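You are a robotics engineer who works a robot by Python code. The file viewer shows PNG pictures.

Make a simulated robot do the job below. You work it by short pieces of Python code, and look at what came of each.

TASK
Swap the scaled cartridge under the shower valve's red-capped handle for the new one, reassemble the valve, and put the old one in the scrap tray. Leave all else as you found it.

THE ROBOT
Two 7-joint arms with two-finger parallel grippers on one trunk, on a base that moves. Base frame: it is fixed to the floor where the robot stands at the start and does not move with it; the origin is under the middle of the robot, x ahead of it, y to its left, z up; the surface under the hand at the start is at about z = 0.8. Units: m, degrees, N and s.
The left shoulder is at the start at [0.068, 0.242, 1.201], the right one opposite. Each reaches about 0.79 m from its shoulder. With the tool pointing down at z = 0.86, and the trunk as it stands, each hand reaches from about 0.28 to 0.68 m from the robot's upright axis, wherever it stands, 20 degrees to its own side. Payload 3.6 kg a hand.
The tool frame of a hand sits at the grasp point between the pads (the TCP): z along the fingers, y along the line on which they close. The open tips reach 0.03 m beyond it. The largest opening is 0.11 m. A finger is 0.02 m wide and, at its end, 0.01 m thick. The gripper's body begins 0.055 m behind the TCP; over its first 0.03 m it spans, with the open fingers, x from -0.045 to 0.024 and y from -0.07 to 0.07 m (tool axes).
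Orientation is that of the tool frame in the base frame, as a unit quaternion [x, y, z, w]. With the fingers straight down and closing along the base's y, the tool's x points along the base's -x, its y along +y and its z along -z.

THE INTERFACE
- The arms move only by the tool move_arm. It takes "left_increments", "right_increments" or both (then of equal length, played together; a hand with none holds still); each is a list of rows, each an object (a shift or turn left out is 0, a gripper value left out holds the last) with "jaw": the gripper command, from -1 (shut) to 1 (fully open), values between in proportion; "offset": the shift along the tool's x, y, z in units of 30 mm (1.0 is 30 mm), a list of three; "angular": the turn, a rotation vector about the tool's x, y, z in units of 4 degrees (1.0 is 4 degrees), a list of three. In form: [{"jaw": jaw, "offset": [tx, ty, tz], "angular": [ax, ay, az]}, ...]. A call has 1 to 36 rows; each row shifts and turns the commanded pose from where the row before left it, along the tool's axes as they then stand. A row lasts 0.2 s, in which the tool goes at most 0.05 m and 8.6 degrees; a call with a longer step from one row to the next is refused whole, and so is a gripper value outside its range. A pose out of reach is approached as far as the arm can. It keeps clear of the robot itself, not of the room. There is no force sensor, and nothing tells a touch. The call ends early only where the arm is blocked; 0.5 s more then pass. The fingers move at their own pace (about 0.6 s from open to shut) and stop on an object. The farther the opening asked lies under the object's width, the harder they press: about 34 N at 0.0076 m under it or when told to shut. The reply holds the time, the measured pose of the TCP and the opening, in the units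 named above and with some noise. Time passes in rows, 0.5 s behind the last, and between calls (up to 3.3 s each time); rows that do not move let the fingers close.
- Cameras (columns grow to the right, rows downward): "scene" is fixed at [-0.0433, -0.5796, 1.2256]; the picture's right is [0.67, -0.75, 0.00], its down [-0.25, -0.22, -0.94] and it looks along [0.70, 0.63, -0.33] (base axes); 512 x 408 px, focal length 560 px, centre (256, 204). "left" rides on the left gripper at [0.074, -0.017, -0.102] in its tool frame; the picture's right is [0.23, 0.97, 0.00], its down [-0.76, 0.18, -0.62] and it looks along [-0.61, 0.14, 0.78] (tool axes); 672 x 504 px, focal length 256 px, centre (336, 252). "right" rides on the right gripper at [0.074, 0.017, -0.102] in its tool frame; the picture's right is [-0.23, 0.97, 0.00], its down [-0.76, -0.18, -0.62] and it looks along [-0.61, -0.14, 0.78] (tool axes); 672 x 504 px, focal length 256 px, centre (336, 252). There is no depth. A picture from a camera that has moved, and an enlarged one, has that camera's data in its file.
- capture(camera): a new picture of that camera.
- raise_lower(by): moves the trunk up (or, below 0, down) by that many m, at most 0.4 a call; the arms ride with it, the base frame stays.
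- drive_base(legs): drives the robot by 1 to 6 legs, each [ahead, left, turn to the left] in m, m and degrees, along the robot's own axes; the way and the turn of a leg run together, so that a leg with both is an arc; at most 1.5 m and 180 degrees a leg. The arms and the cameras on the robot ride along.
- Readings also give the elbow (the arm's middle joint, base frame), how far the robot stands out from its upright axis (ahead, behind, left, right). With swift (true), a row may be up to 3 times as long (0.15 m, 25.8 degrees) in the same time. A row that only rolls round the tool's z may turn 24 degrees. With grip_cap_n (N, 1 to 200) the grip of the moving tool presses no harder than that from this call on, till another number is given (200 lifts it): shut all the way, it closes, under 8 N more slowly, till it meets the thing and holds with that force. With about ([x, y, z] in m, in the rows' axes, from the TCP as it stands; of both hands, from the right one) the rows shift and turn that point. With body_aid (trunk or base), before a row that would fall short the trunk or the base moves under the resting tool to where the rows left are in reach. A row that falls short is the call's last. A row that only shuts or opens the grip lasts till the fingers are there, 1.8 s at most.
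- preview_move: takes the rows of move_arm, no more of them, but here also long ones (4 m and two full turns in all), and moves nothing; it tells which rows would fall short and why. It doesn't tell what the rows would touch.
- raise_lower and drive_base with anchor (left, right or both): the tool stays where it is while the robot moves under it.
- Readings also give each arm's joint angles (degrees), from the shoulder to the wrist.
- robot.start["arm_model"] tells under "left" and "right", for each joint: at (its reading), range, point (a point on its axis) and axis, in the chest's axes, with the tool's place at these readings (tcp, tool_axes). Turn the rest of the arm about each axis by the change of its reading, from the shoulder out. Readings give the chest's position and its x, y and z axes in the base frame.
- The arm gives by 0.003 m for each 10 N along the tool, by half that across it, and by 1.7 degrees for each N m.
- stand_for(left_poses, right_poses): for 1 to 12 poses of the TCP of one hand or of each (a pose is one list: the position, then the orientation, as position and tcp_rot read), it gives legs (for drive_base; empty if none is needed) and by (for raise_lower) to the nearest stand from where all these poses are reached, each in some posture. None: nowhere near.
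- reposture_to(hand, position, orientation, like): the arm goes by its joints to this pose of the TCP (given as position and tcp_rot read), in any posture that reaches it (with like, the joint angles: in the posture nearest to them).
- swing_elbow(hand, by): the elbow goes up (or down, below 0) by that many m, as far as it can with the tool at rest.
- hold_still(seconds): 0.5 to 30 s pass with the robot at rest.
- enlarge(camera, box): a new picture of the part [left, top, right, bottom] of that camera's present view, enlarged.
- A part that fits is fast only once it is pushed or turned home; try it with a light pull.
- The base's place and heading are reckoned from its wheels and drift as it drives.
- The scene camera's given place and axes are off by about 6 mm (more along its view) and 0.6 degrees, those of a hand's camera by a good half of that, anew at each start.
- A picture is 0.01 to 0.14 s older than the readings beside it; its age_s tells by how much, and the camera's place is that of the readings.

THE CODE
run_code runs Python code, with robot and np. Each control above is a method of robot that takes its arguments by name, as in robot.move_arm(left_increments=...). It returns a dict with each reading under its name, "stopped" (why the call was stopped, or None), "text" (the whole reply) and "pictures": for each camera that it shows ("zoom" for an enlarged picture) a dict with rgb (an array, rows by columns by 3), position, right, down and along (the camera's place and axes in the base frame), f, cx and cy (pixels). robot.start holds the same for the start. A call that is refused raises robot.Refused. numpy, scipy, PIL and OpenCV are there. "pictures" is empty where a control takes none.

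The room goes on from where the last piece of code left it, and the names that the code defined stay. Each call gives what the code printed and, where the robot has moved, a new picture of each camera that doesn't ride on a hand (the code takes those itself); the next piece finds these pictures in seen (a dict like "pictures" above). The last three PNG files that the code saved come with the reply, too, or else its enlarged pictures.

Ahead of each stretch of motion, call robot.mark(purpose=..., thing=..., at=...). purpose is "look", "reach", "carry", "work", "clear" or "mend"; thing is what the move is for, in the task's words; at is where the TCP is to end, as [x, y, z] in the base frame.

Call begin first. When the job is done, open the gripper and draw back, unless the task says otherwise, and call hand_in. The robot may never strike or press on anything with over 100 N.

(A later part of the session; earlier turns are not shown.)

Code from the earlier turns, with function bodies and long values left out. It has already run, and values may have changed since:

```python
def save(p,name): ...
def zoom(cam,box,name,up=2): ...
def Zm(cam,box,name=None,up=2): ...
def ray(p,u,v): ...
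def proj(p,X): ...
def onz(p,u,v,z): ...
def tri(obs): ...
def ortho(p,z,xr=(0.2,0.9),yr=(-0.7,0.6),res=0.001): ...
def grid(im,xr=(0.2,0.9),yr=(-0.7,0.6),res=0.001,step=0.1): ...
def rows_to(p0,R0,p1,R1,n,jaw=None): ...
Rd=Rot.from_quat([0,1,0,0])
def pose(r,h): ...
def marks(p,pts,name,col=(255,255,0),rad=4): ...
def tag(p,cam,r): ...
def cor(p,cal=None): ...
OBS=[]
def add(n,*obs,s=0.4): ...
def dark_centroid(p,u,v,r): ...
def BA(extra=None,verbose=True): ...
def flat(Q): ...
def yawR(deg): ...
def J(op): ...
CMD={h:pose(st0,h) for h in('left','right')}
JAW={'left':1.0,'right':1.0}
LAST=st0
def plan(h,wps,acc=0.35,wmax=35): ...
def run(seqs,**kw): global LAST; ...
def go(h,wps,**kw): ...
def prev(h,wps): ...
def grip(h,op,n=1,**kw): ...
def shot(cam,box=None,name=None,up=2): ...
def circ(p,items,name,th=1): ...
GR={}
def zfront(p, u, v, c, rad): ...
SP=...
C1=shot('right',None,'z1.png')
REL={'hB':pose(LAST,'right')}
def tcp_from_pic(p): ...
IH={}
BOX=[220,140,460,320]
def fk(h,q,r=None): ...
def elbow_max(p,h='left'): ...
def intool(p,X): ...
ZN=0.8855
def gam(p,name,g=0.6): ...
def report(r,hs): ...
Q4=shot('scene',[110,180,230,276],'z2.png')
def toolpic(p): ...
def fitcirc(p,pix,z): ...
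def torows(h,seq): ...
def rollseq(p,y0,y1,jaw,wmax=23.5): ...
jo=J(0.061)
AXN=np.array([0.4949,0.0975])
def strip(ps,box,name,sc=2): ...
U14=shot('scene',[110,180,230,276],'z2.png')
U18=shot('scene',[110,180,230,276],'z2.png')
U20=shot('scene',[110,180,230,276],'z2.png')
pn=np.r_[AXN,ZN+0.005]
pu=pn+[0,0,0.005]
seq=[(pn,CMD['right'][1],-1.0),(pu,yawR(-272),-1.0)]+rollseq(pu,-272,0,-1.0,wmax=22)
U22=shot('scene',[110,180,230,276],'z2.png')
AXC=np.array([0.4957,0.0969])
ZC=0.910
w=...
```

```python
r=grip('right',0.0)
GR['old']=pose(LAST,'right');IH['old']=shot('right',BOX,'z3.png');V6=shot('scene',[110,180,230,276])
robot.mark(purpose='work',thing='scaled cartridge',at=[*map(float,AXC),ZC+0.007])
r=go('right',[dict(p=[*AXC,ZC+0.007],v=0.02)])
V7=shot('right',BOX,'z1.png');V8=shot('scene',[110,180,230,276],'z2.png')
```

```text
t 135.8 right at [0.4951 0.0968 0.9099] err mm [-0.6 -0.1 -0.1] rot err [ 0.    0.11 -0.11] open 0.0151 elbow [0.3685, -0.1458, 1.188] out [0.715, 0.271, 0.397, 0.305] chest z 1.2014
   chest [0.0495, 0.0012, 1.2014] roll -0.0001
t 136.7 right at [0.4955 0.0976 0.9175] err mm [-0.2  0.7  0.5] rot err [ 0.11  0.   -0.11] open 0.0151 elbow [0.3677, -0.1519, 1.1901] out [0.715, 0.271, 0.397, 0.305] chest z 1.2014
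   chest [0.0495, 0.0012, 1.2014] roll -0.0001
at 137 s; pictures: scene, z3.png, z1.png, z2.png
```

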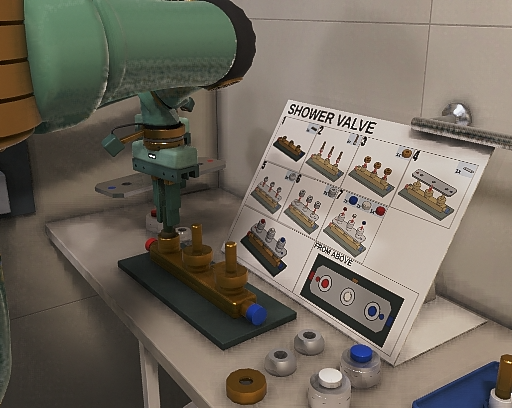

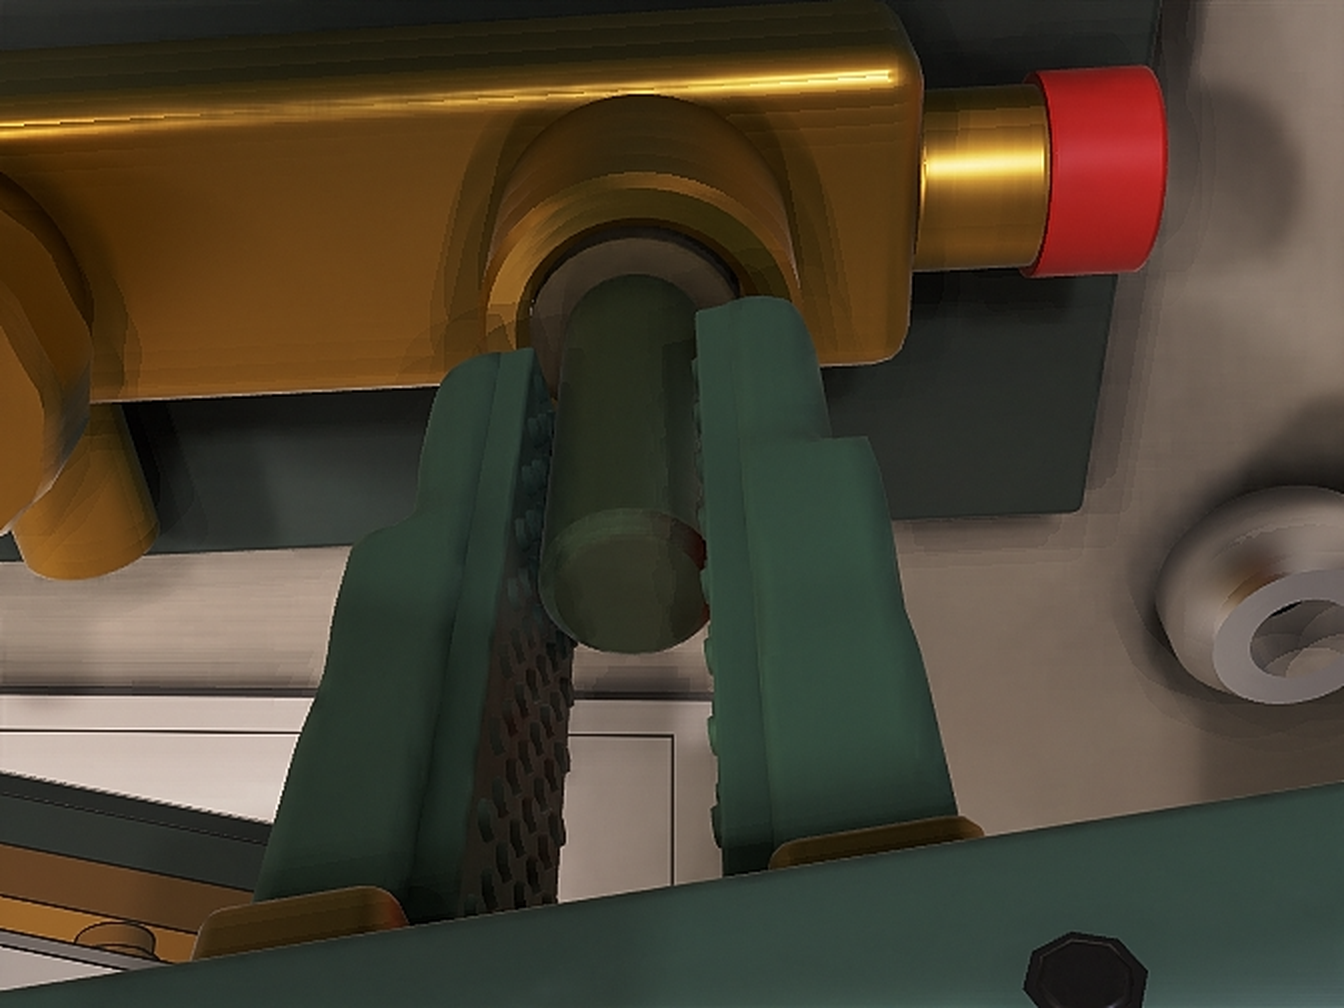

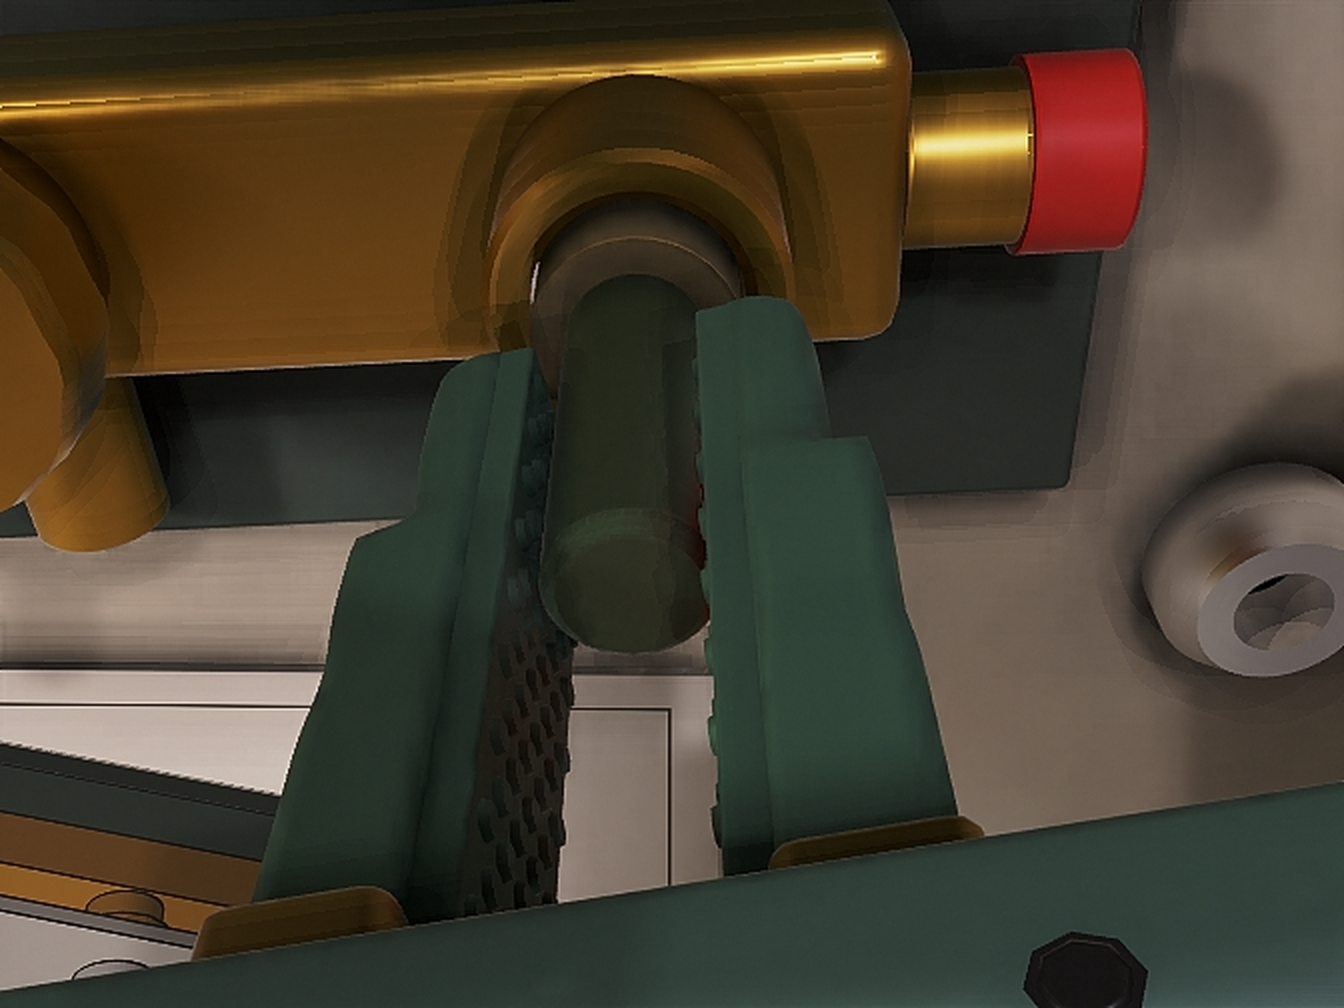

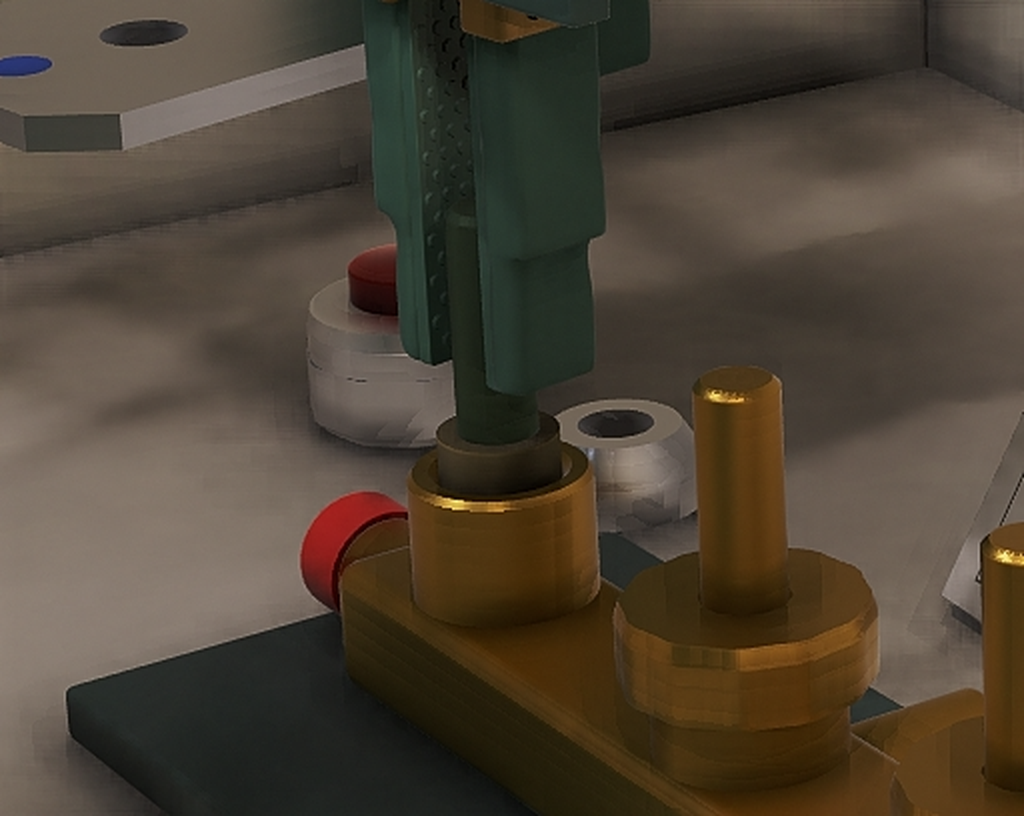

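```python
robot.mark(purpose='work',thing='scaled cartridge',at=[*map(float,AXC),0.95])
r=go('right',[dict(p=[*AXC,0.95],v=0.05)])
V9=shot('right',[220,80,460,260],'z1.png');V10=shot('scene',[130,190,210,254]);gam(V10,'z2.png',0.7)
V11=shot('scene',[110,180,230,276])
```

```text
t 138.1 right at [0.494  0.0969 0.9496] err mm [-1.7  0.  -0.4] rot err [ 0.    0.   -0.11] open 0.0151 elbow [0.37, -0.1539, 1.2117] out [0.715, 0.271, 0.397, 0.304] chest z 1.2014
   chest [0.0494, 0.0012, 1.2014] roll -0.0001
at 138 s; pictures: scene, z1.png, z2.png
```

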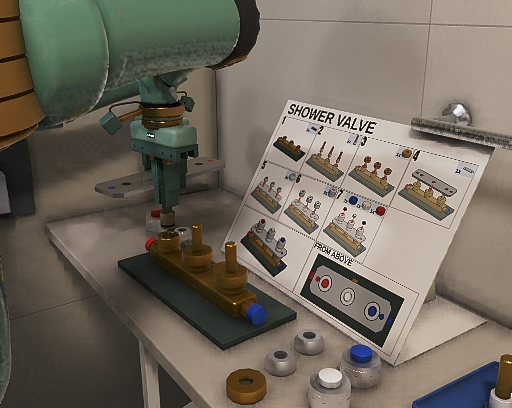

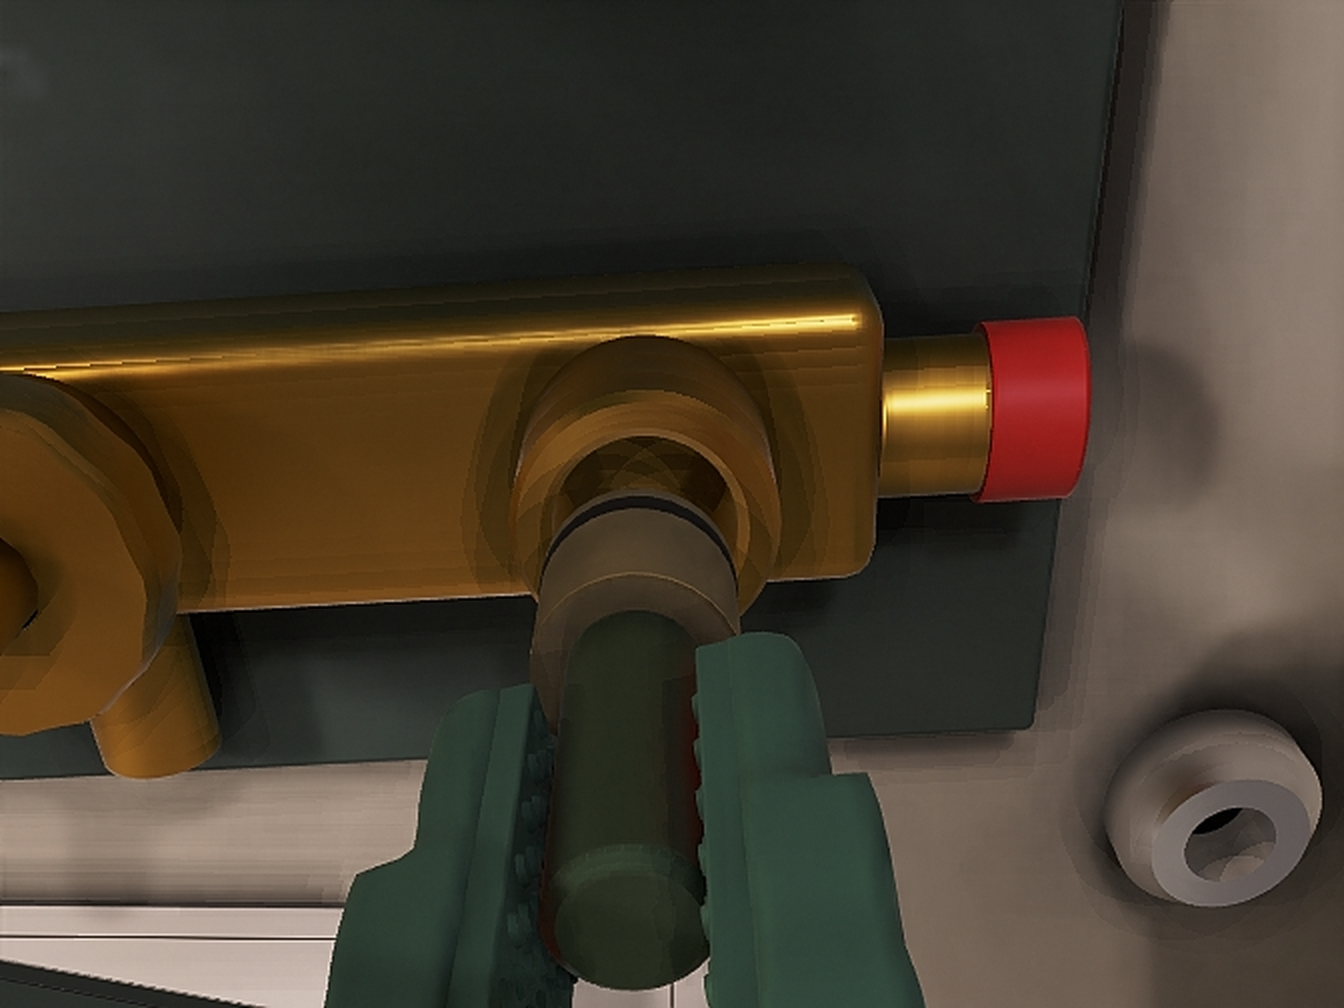

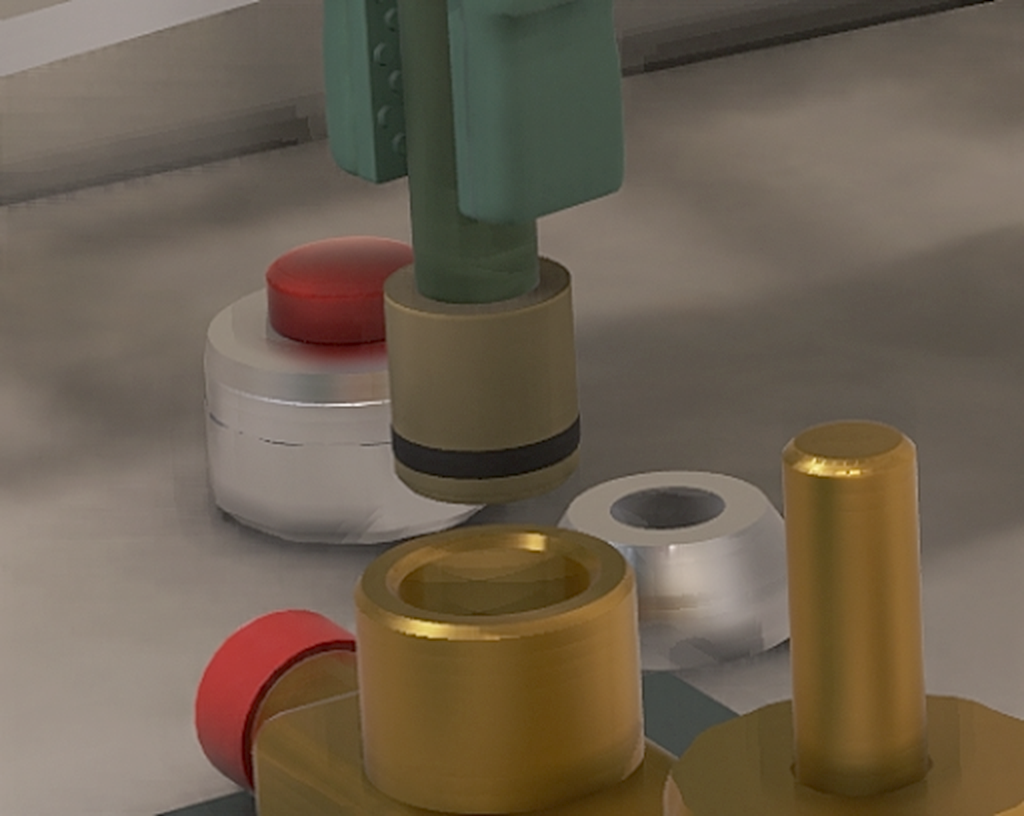

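```python
zb=zfront(V10,487,504,np.array([0.4945,0.0972]),0.0108);print('bottom',zb,'boss top',zfront(V10,497,624,np.array([0.4945,0.0972]),0.0168),'body top',zfront(V10,480,316,np.array([0.4945,0.0972]),0.012))
LC=0.9498-zb;print(LC)
SP['old']=np.array([0.365,-0.43]);zo=0.800+LC-0.0008
w=[dict(p=[*AXC,1.0],v=0.12,b=0.025),dict(p=[0.455,-0.11,1.0],b=0.08),dict(p=[*SP['old'],0.97],b=0.06),dict(p=[*SP['old'],zo+0.014],v=0.13),dict(p=[*SP['old'],zo],v=0.025)]
prev('right',w);print(len(plan('right',w)))
robot.mark(purpose='carry',thing='scaled cartridge',at=[*map(float,SP['old']),float(zo)])
r=go('right',w)
REL['old']=pose(LAST,'right');W1=shot('right',None,'z1.png');W2=shot('right',[220,80,460,260],'z2.png')
```

```text
bottom 0.8790784059102978 boss top 0.8647062422848668 body top 0.9055429213850026
0.07072159408970213
every row is in reach
23
t 142.0 right at [ 0.3682 -0.4208  0.9486] err mm [ 3.2  9.2 78.7] rot err [ 0.11  0.   -0.11] open 0.0151 elbow [0.1215, -0.5486, 1.2148] out [0.715, 0.271, 0.394, 0.619] chest z 1.2038
   chest [0.0496, 0.0001, 1.2038] roll 0.0003
at 142 s; pictures: scene, z1.png, z2.png
```

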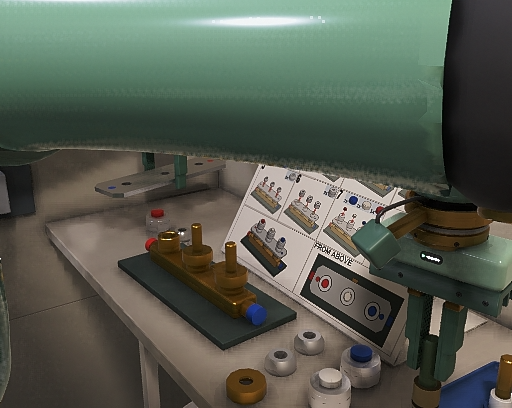

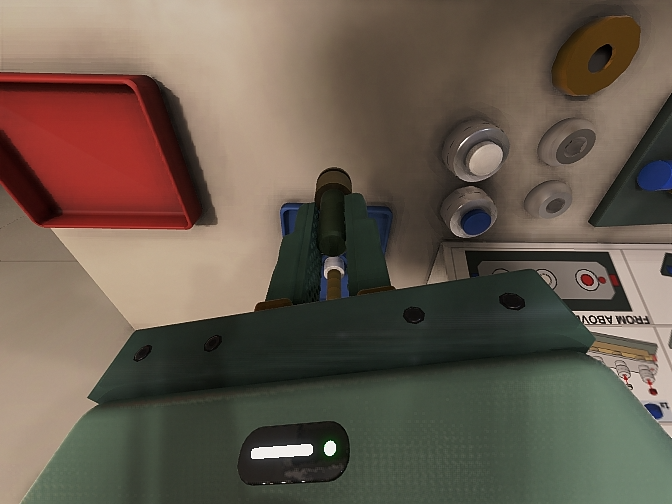

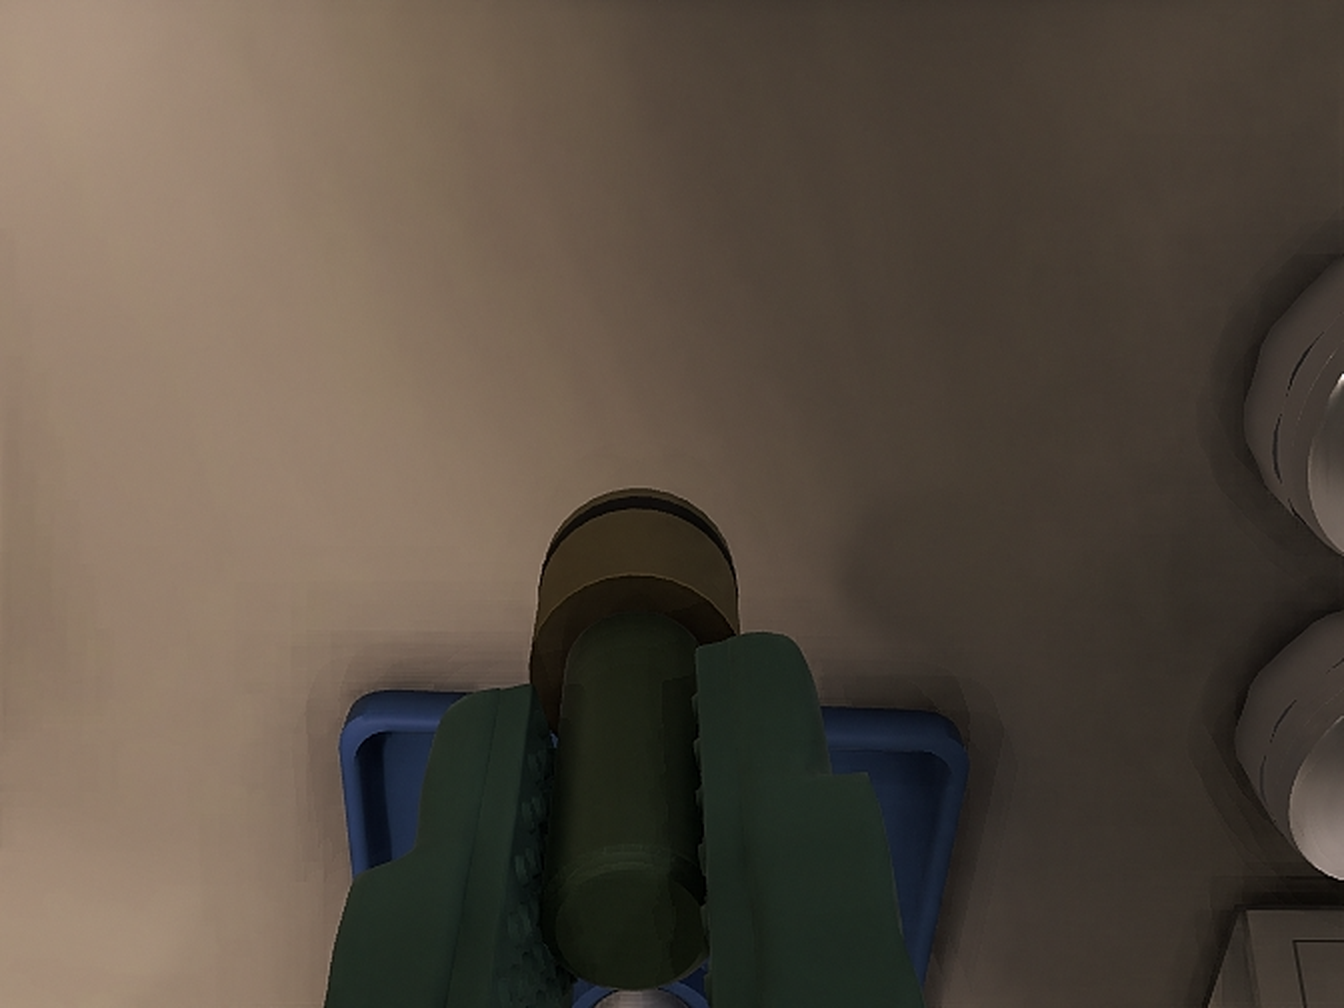

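```python
print(LAST['text'])
```

```text
time_s: 142.0
left_position: [0.6148, 0.2503, 0.9265]
left_tcp_rot: [1.0, -0.002, 0.0, -0.003]
left_opening: 0.0838
left_joint angles: [66.1, 17.6, -34.2, 58.4, 88.0, -133.2, -113.1]
left_elbow: [0.3373, 0.3168, 1.0621]
right_position: [0.3682, -0.4208, 0.9486]
right_tcp_rot: [0.001, 1.0, 0.001, 0.0]
right_opening: 0.0151
right_joint angles: [138.6, 84.2, -145.5, 119.1, -120.2, 89.7, -172.9]
right_elbow: [0.1215, -0.5486, 1.2148]
right hand out of reach, approached as far as the arm can: row 17 (row 17: joint 3, 7 at its end (1 is at the shoulder); short by 0.005 m and 0.0 degrees)
right joints allow a turn about the tool's z of: [340.0, 0.0]
trunk travel left (down, up): [-0.316, 0.447]
robot x, y, heading: [0.0012, -0.0024, 0.2]
stands out: [0.715, 0.271, 0.394, 0.619]
chest position: [0.0496, 0.0001, 1.2038]
chest axes: [[0.9909, 0.0, -0.1343], [0.0, 1.0, 0.0003], [0.1343, -0.0003, 0.9909]]
at 142 s; pictures: none, as the robot has not moved
```

```python
def run(seqs,**kw):
    global LAST
    N=max(len(s) for s in seqs.values());assert N<=36,N
    a={}
    for h,s in seqs.items():
        s=s+[s[-1]]*(N-len(s));a[h+'_increments']=torows(h,s)
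    r=robot.move_arm(**a,**kw);LAST=r
    for h,s in seqs.items(): CMD[h]=(s[-1][0],s[-1][1]);JAW[h]=s[-1][2]
    report(r,seqs.keys());print('   q',[r[h+'_joint angles'] for h in seqs])
    bad=[l for l in r['text'].split('\n') if 'reach' in l or 'short' in l or 'block' in l]
    if r['stopped'] or bad: print(bad);raise RuntimeError('stopped')
    return r
CMD['right']=(np.array([*AXC,0.95]),Rd);old=plan('right',w);print([s[0] for s in old[15:18]])
CMD['right']=((np.array(LAST['right_position'])+tcp_from_pic(W1)[0])/2,Rd);print(CMD['right'][0])
w=[dict(p=[*SP['old'],zo+0.018],R=yawR(-30),v=0.08)]
prev('right',w)
r=go('right',w)
W3=shot('right',None,'z1.png');print(tcp_from_pic(W3)[0])
```

```text
[array([ 0.3719, -0.4056,  0.965 ]), array([ 0.3669, -0.4231,  0.945 ]), array([ 0.3651, -0.4296,  0.9201])]
[ 0.3684 -0.4209  0.9483]
every row is in reach
t 144.1 right at [ 0.3631 -0.429   0.8874] err mm [-1.9  1.  -0.5] rot err [-0.08  0.14 -0.13] open 0.0151 elbow [0.129, -0.5511, 1.1961] out [0.715, 0.271, 0.395, 0.617] chest z 1.2003
   chest [0.0493, 0.0004, 1.2003] roll 0.0002
   q [[117.1, 83.4, -134.3, 115.6, -121.6, 78.6, -138.8]]
[ 0.3627 -0.4302  0.8874]
at 144 s; pictures: scene, z1.png
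```

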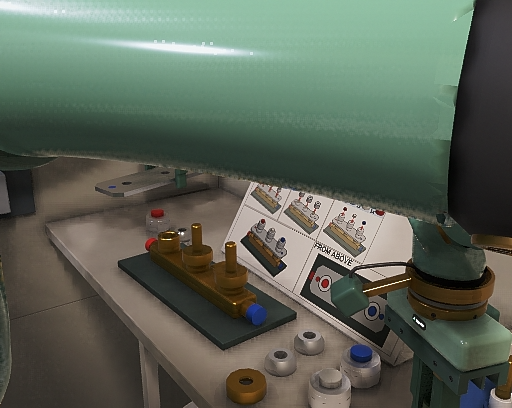

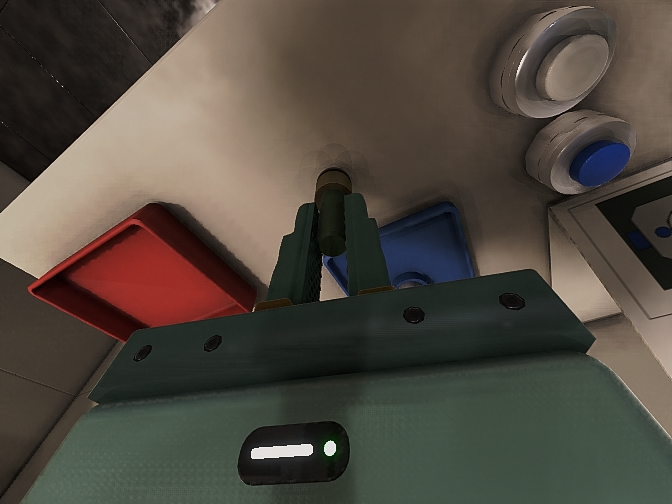

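```python
r=go('right',[dict(p=[*SP['old'],zo],v=0.025)])
REL['old']=pose(LAST,'right');W4=shot('right',[220,80,460,260])
robot.mark(purpose='clear',thing='scaled cartridge',at=[*map(float,SP['old']),0.92])
r=grip('right',0.038)
W5=shot('right',[220,80,460,260],'z1.png')
```

```text
t 145.6 right at [ 0.3637 -0.4295  0.8702] err mm [-1.3  0.5  0.3] rot err [-0.11  0.03 -0.13] open 0.0151 elbow [0.1337, -0.5486, 1.1916] out [0.715, 0.271, 0.395, 0.615] chest z 1.2008
   chest [0.049, 0.0005, 1.2008] roll 0.0001
   q [[106.0, 82.5, -126.0, 114.2, -122.5, 75.9, -137.3]]
t 146.1 right at [ 0.3644 -0.4277  0.8688] err mm [-0.6  2.3 -1.1] rot err [-0.08  0.14 -0.13] open 0.038 elbow [0.1337, -0.5486, 1.1916] out [0.715, 0.271, 0.395, 0.615] chest z 1.2005
   chest [0.0498, 0.0003, 1.2005] roll 0.0002
   q [[106.0, 82.5, -126.0, 114.2, -122.5, 75.9, -137.4]]
at 146 s; pictures: scene, z1.png
```

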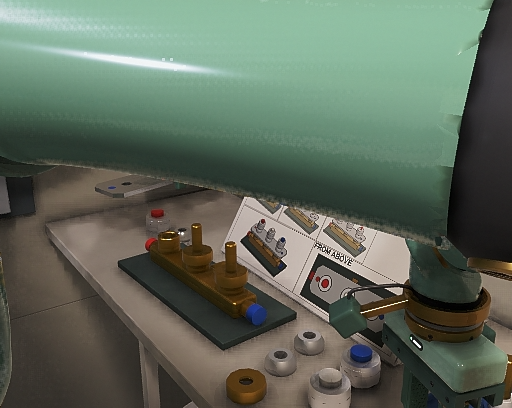

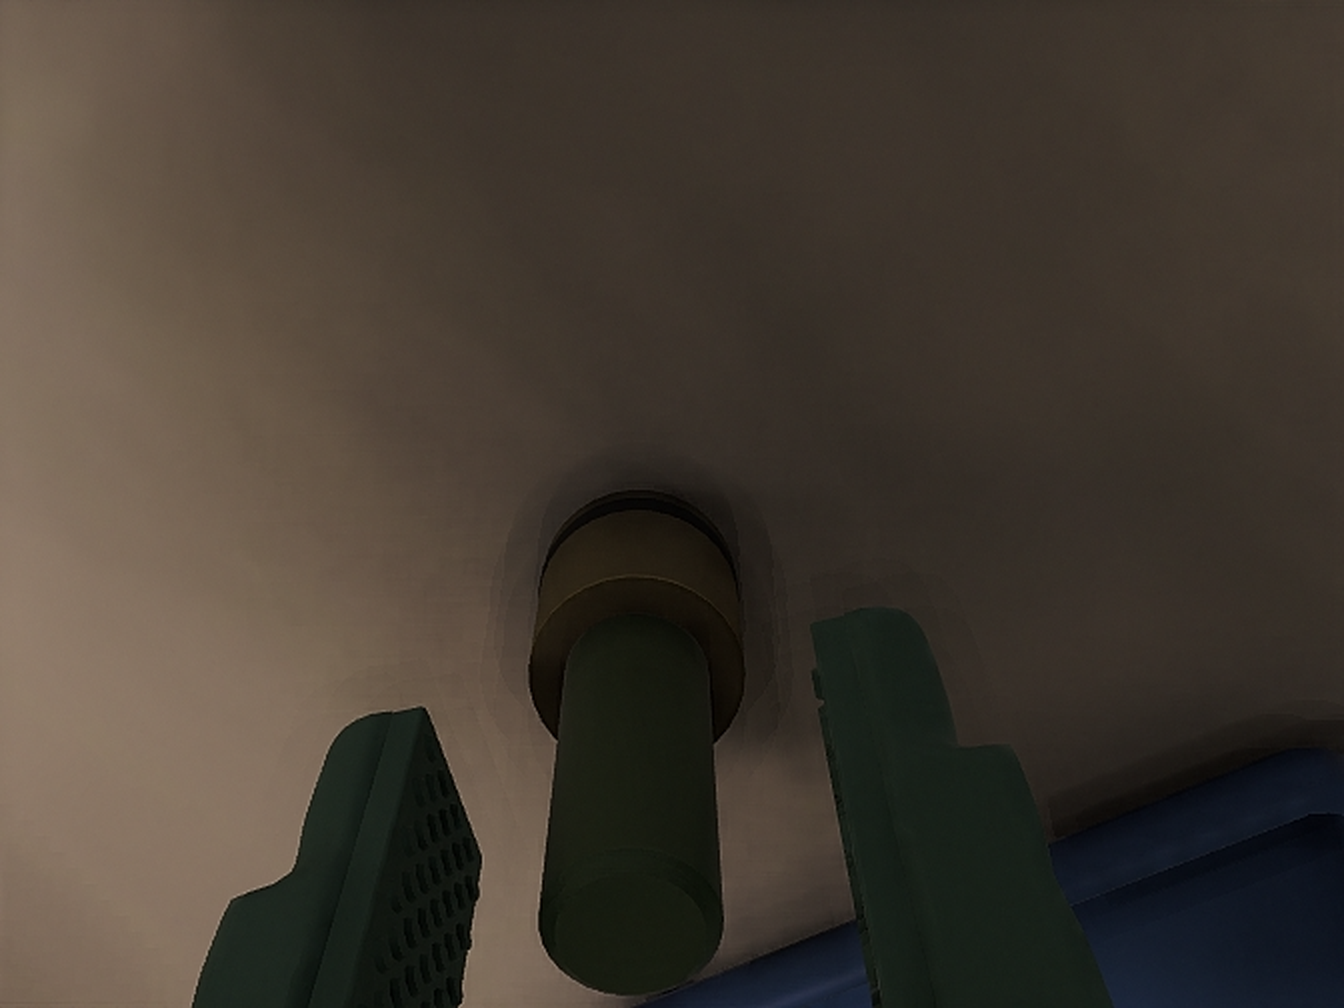

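```python
add('newtop',(C1,75.5,397),s=1.0)
print(tri([(cor(p),u,v) for p,n,u,v,s in OBS if n=='newtop']))
NC=tri([(cor(p),u,v) for p,n,u,v,s in OBS if n=='newtop'])[0]
w=[dict(p=[*SP['old'],0.90],v=0.12),dict(p=[*SP['old'],0.925],v=0.15,b=0.025),dict(p=[NC[0],NC[1],0.93],R=yawR(-20),v=0.15,b=0.02),dict(p=[NC[0],NC[1],0.905],v=0.07)]
prev('right',w)
robot.mark(purpose='reach',thing='new cartridge',at=[float(NC[0]),float(NC[1]),0.8745])
r=go('right',w)
X1=shot('right',[220,80,460,260],'z1.png');X2=shot('scene',[432,330,512,394],'z2.png')
```

```text
(array([ 0.4982, -0.4534,  0.8758]), [0.7, 0.5, 0.3, 0.5])
every row is in reach
t 148.6 right at [ 0.4985 -0.4522  0.9035] err mm [ 0.3  1.2 -1.5] rot err [-0.32  0.17 -0.17] open 0.038 elbow [0.2338, -0.5069, 1.1978] out [0.715, 0.271, 0.395, 0.576] chest z 1.2005
   chest [0.0497, 0.0004, 1.2005] roll 0.0002
   q [[102.8, 63.1, -116.7, 83.0, -108.1, 81.1, -164.5]]
at 149 s; pictures: scene, z1.png, z2.png
```

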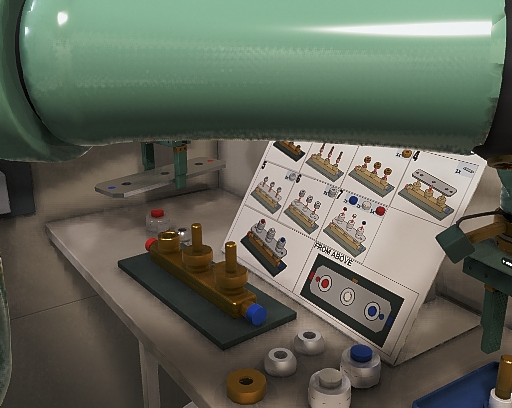

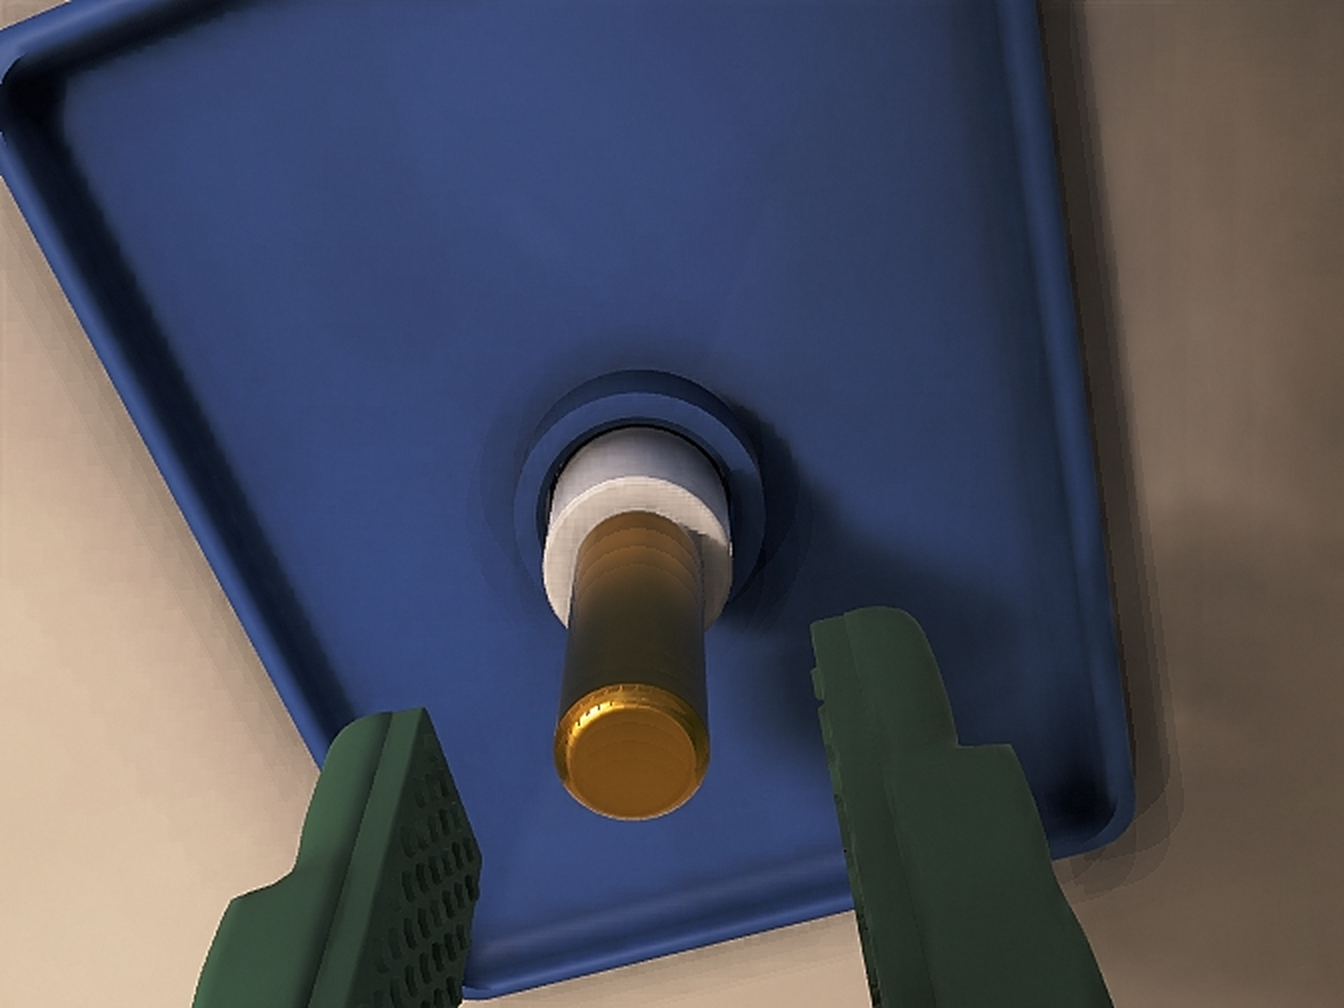

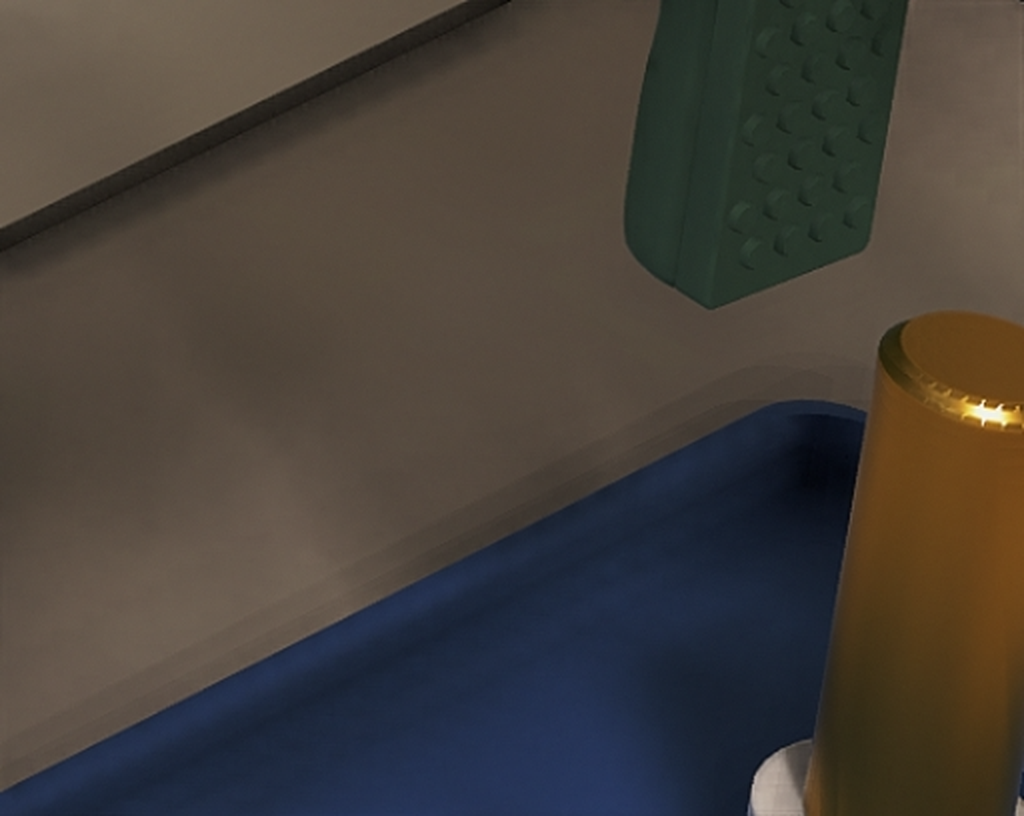

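```python
print('old in hand',onz(toolpic(W5),631,934,-0.001)*1000)
tz=0.9042-0.8755
t=onz(toolpic(X1),632,763,tz);print('new',t*1000)
tgt=CMD['right'][0]+CMD['right'][1].apply([t[0]-(-0.0002),t[1],0]);print(tgt)
r=go('right',[dict(p=[tgt[0],tgt[1],0.8745],R=yawR(-30),op=0.036,v=0.05)])
X3=shot('right',[220,80,460,260],'z1.png')
```

```text
old in hand [-0.8309 -0.1735 -1.    ]
new [-1.1787 -0.4282 28.7   ]
[ 0.499  -0.4541  0.905 ]
t 149.9 right at [ 0.4986 -0.4522  0.8743] err mm [-0.4  1.9 -0.2] rot err [-0.11  0.03 -0.27] open 0.0362 elbow [0.2382, -0.5062, 1.1836] out [0.715, 0.271, 0.395, 0.573] chest z 1.2005
   chest [0.0498, 0.0004, 1.2005] roll 0.0002
   q [[97.8, 61.8, -115.4, 80.5, -107.2, 76.8, -153.7]]
at 150 s; pictures: scene, z1.png
```

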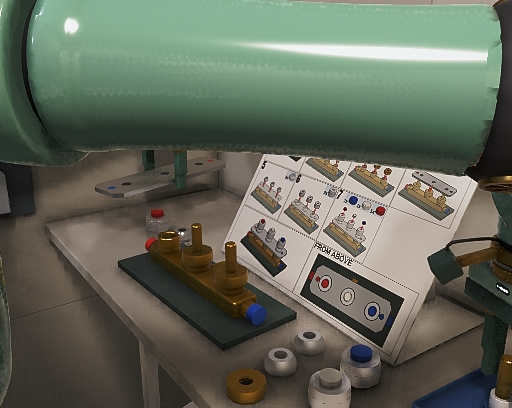

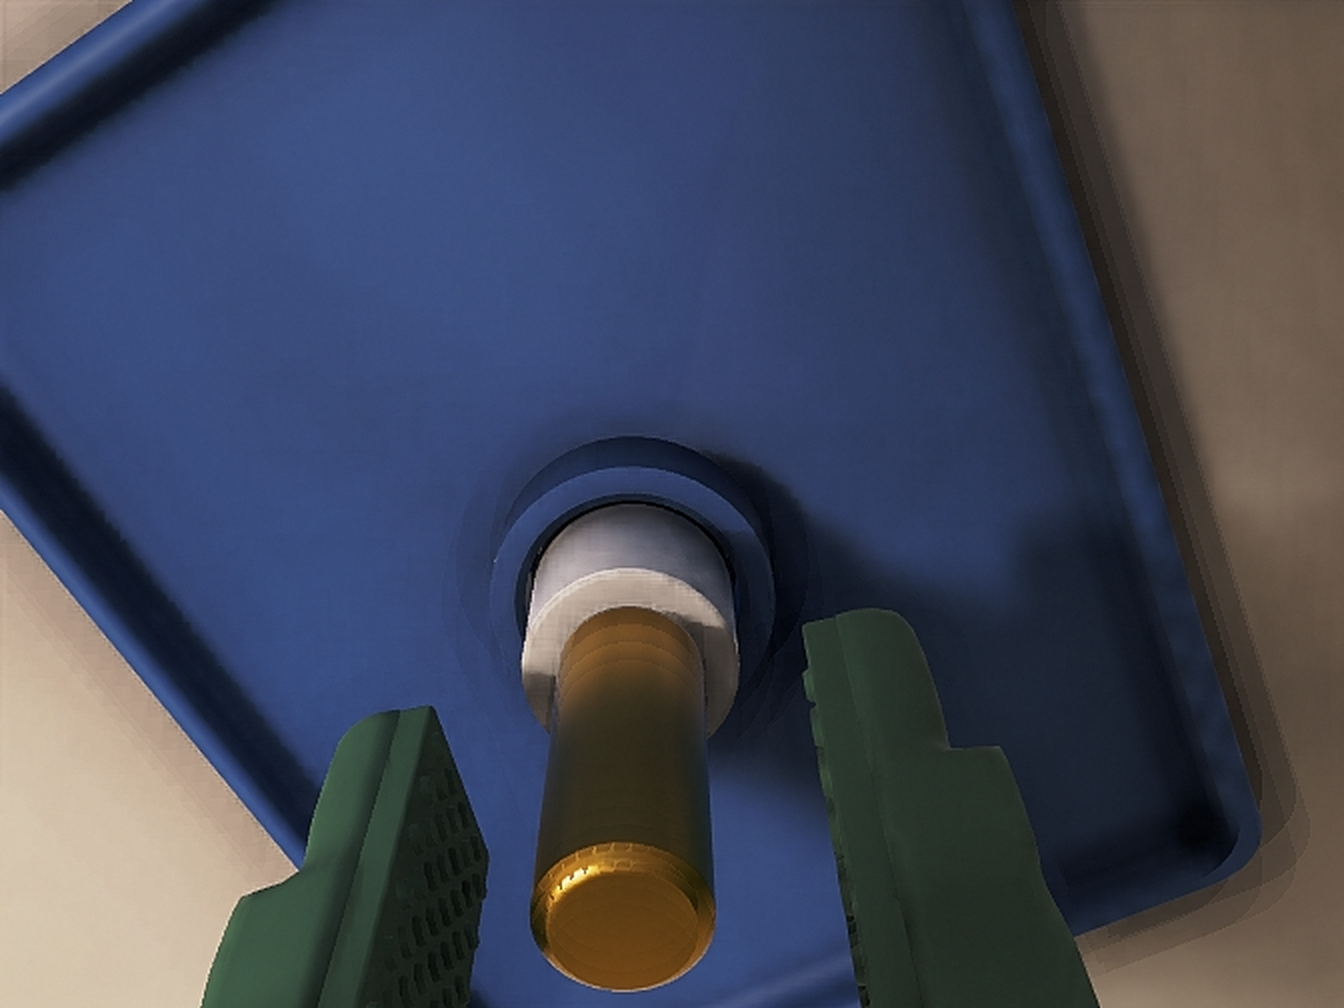

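```python
r=grip('right',0.0)
IH['new']=shot('right',[220,80,460,260])
p0=CMD['right'][0][:2].copy()
robot.mark(purpose='carry',thing='new cartridge',at=[*map(float,AXC),0.91])
w=[dict(p=[*p0,0.895],v=0.05),dict(p=[*p0,0.95],v=0.15,b=0.045),dict(p=[0.46,-0.22,1.0],R=yawR(-25),b=0.08),dict(p=[*AXC,1.003],R=Rd,b=0.025),dict(p=[*AXC,0.9415],v=0.06)]
prev('right',w);print(len(plan('right',w)))
r=go('right',w)
X4=shot('right',[220,80,460,260],'z1.png');X5=shot('scene',[130,190,210,254]);gam(X5,'z2.png',0.7)
```

```text
t 150.4 right at [ 0.499  -0.4519  0.8739] err mm [ 0.   2.2 -0.6] rot err [-0.08  0.14 -0.27] open 0.015 elbow [0.2407, -0.5064, 1.1867] out [0.715, 0.271, 0.395, 0.572] chest z 1.1997
   chest [0.0494, 0.0006, 1.1997] roll 0.0003
   q [[97.8, 61.7, -115.4, 80.4, -107.2, 76.8, -153.8]]
every row is in reach
25
t 155.9 right at [0.4951 0.0989 0.9417] err mm [-0.6  2.   0.2] rot err [0.23 0.11 0.  ] open 0.015 elbow [0.3677, -0.1551, 1.1979] out [0.715, 0.271, 0.394, 0.304] chest z 1.2035
   chest [0.0487, 0.0009, 1.2035] roll -0.0002
   q [[98.0, -11.1, -106.1, 59.3, -108.0, 90.9, -137.7]]
at 156 s; pictures: scene, z1.png, z2.png
```

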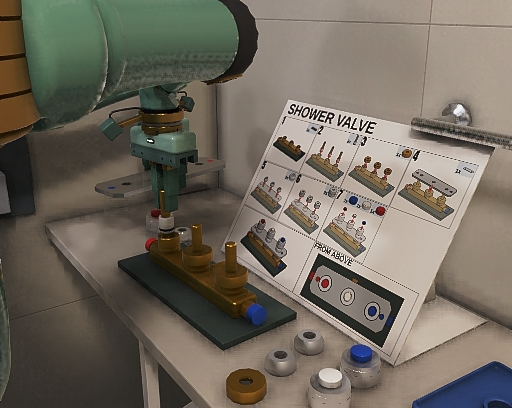

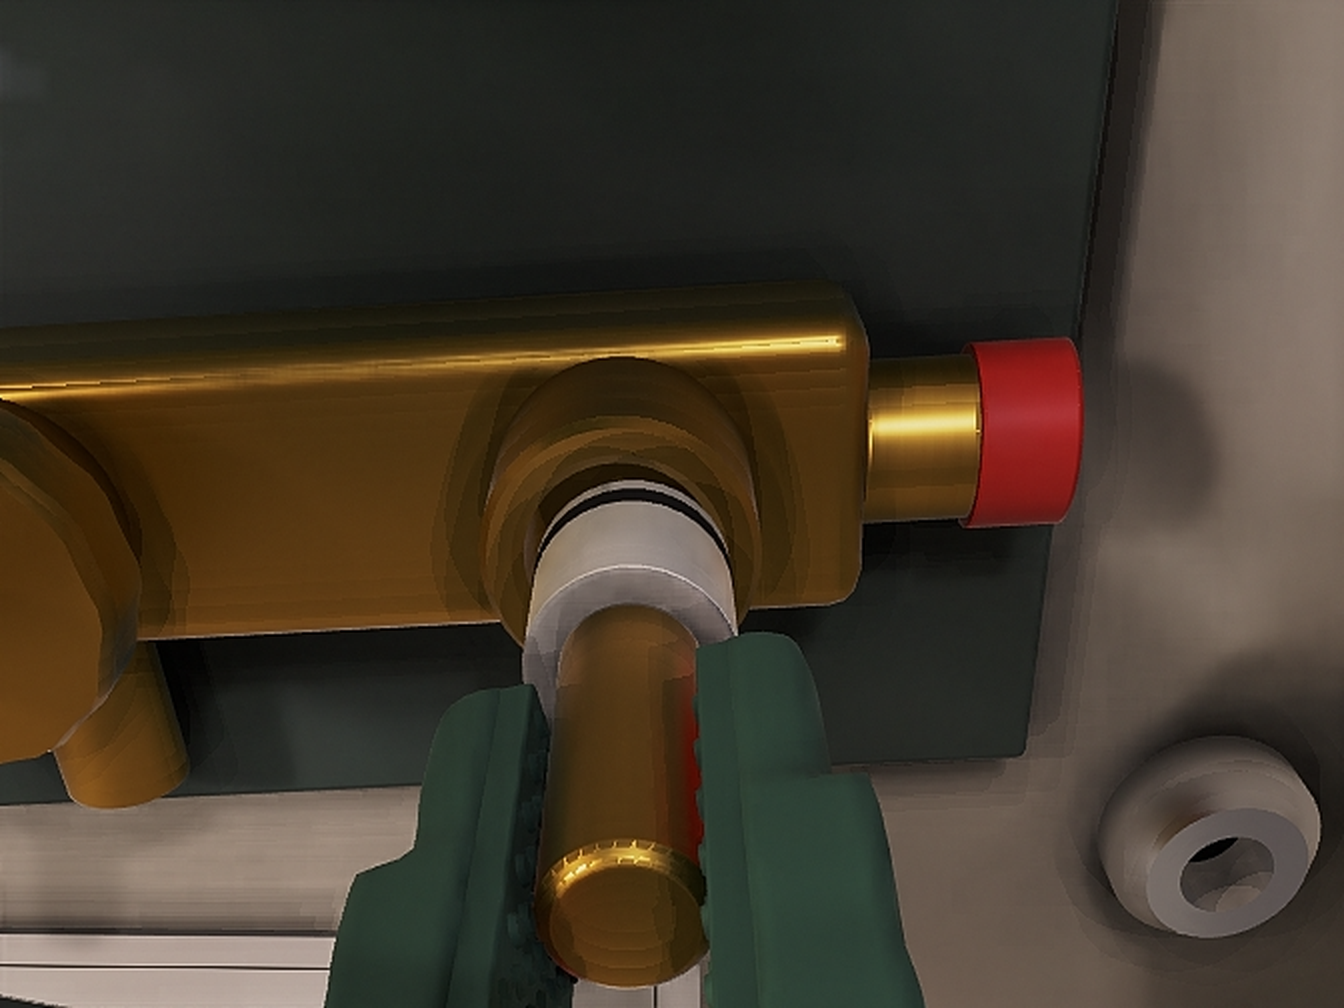

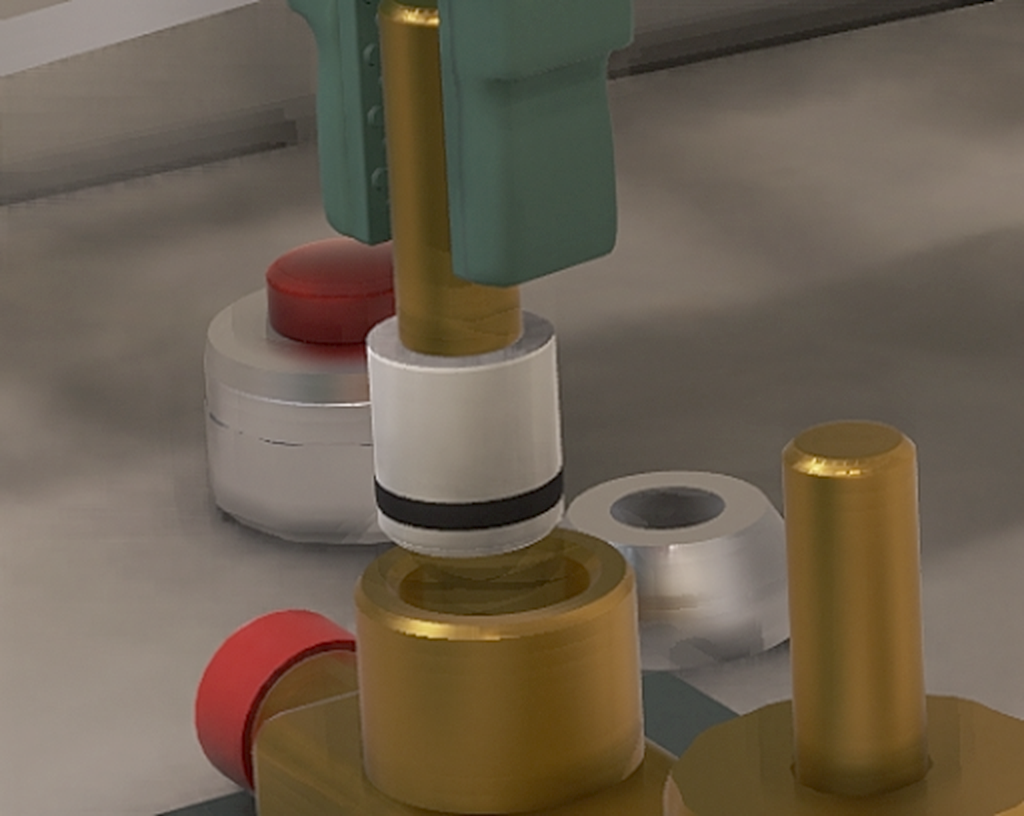

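```python
def lat(p,a,b):
    """a: (u,v,z) of held part's centre, b: the same for the target. Returns n, n.(target-part)"""
    q=cor(p);A=onz(q,*a);B=onz(q,*b);d=(B-q['position'])[:2];n=np.array([-d[1],d[0]])/np.linalg.norm(d)
    return n,n@(B-A)[:2],(B-A)[:2]
def solve2(l1,l2):
    d=np.linalg.solve(np.array([l1[0],l2[0]]),[l1[1],l2[1]]);print('lat',round(l1[1]*1e3,2),round(l2[1]*1e3,2),'full',l1[2]*1e3,l2[2]*1e3,'=> shift mm',d*1e3);return d
d=solve2(lat(X4,(633.5,580,0.876),(622,533,0.864)),lat(X5,(470,495,0.876),(496,583,0.864)))
```

```text
lat -1.59 -2.68 full [-1.405  -1.2554] [ 1.0466 -2.9941] => shift mm [ 1.7271 -2.14  ]
at 156 s; pictures: none, as the robot has not moved
```

```python
AXI=AXC+d
r=go('right',[dict(p=[*AXI,0.937],v=0.015)])
X6=shot('right',[220,80,460,260],'z1.png');X7=shot('scene',[130,190,210,254]);gam(X7,'z2.png',0.7)
```

```text
t 156.6 right at [0.4964 0.0964 0.9362] err mm [-1.   1.6 -0.8] rot err [0.23 0.11 0.  ] open 0.015 elbow [0.3688, -0.1543, 1.1922] out [0.715, 0.271, 0.394, 0.304] chest z 1.2035
   chest [0.0488, 0.0008, 1.2035] roll -0.0001
   q [[97.6, -10.9, -106.4, 59.1, -108.1, 90.4, -137.9]]
at 157 s; pictures: scene, z1.png, z2.png
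```

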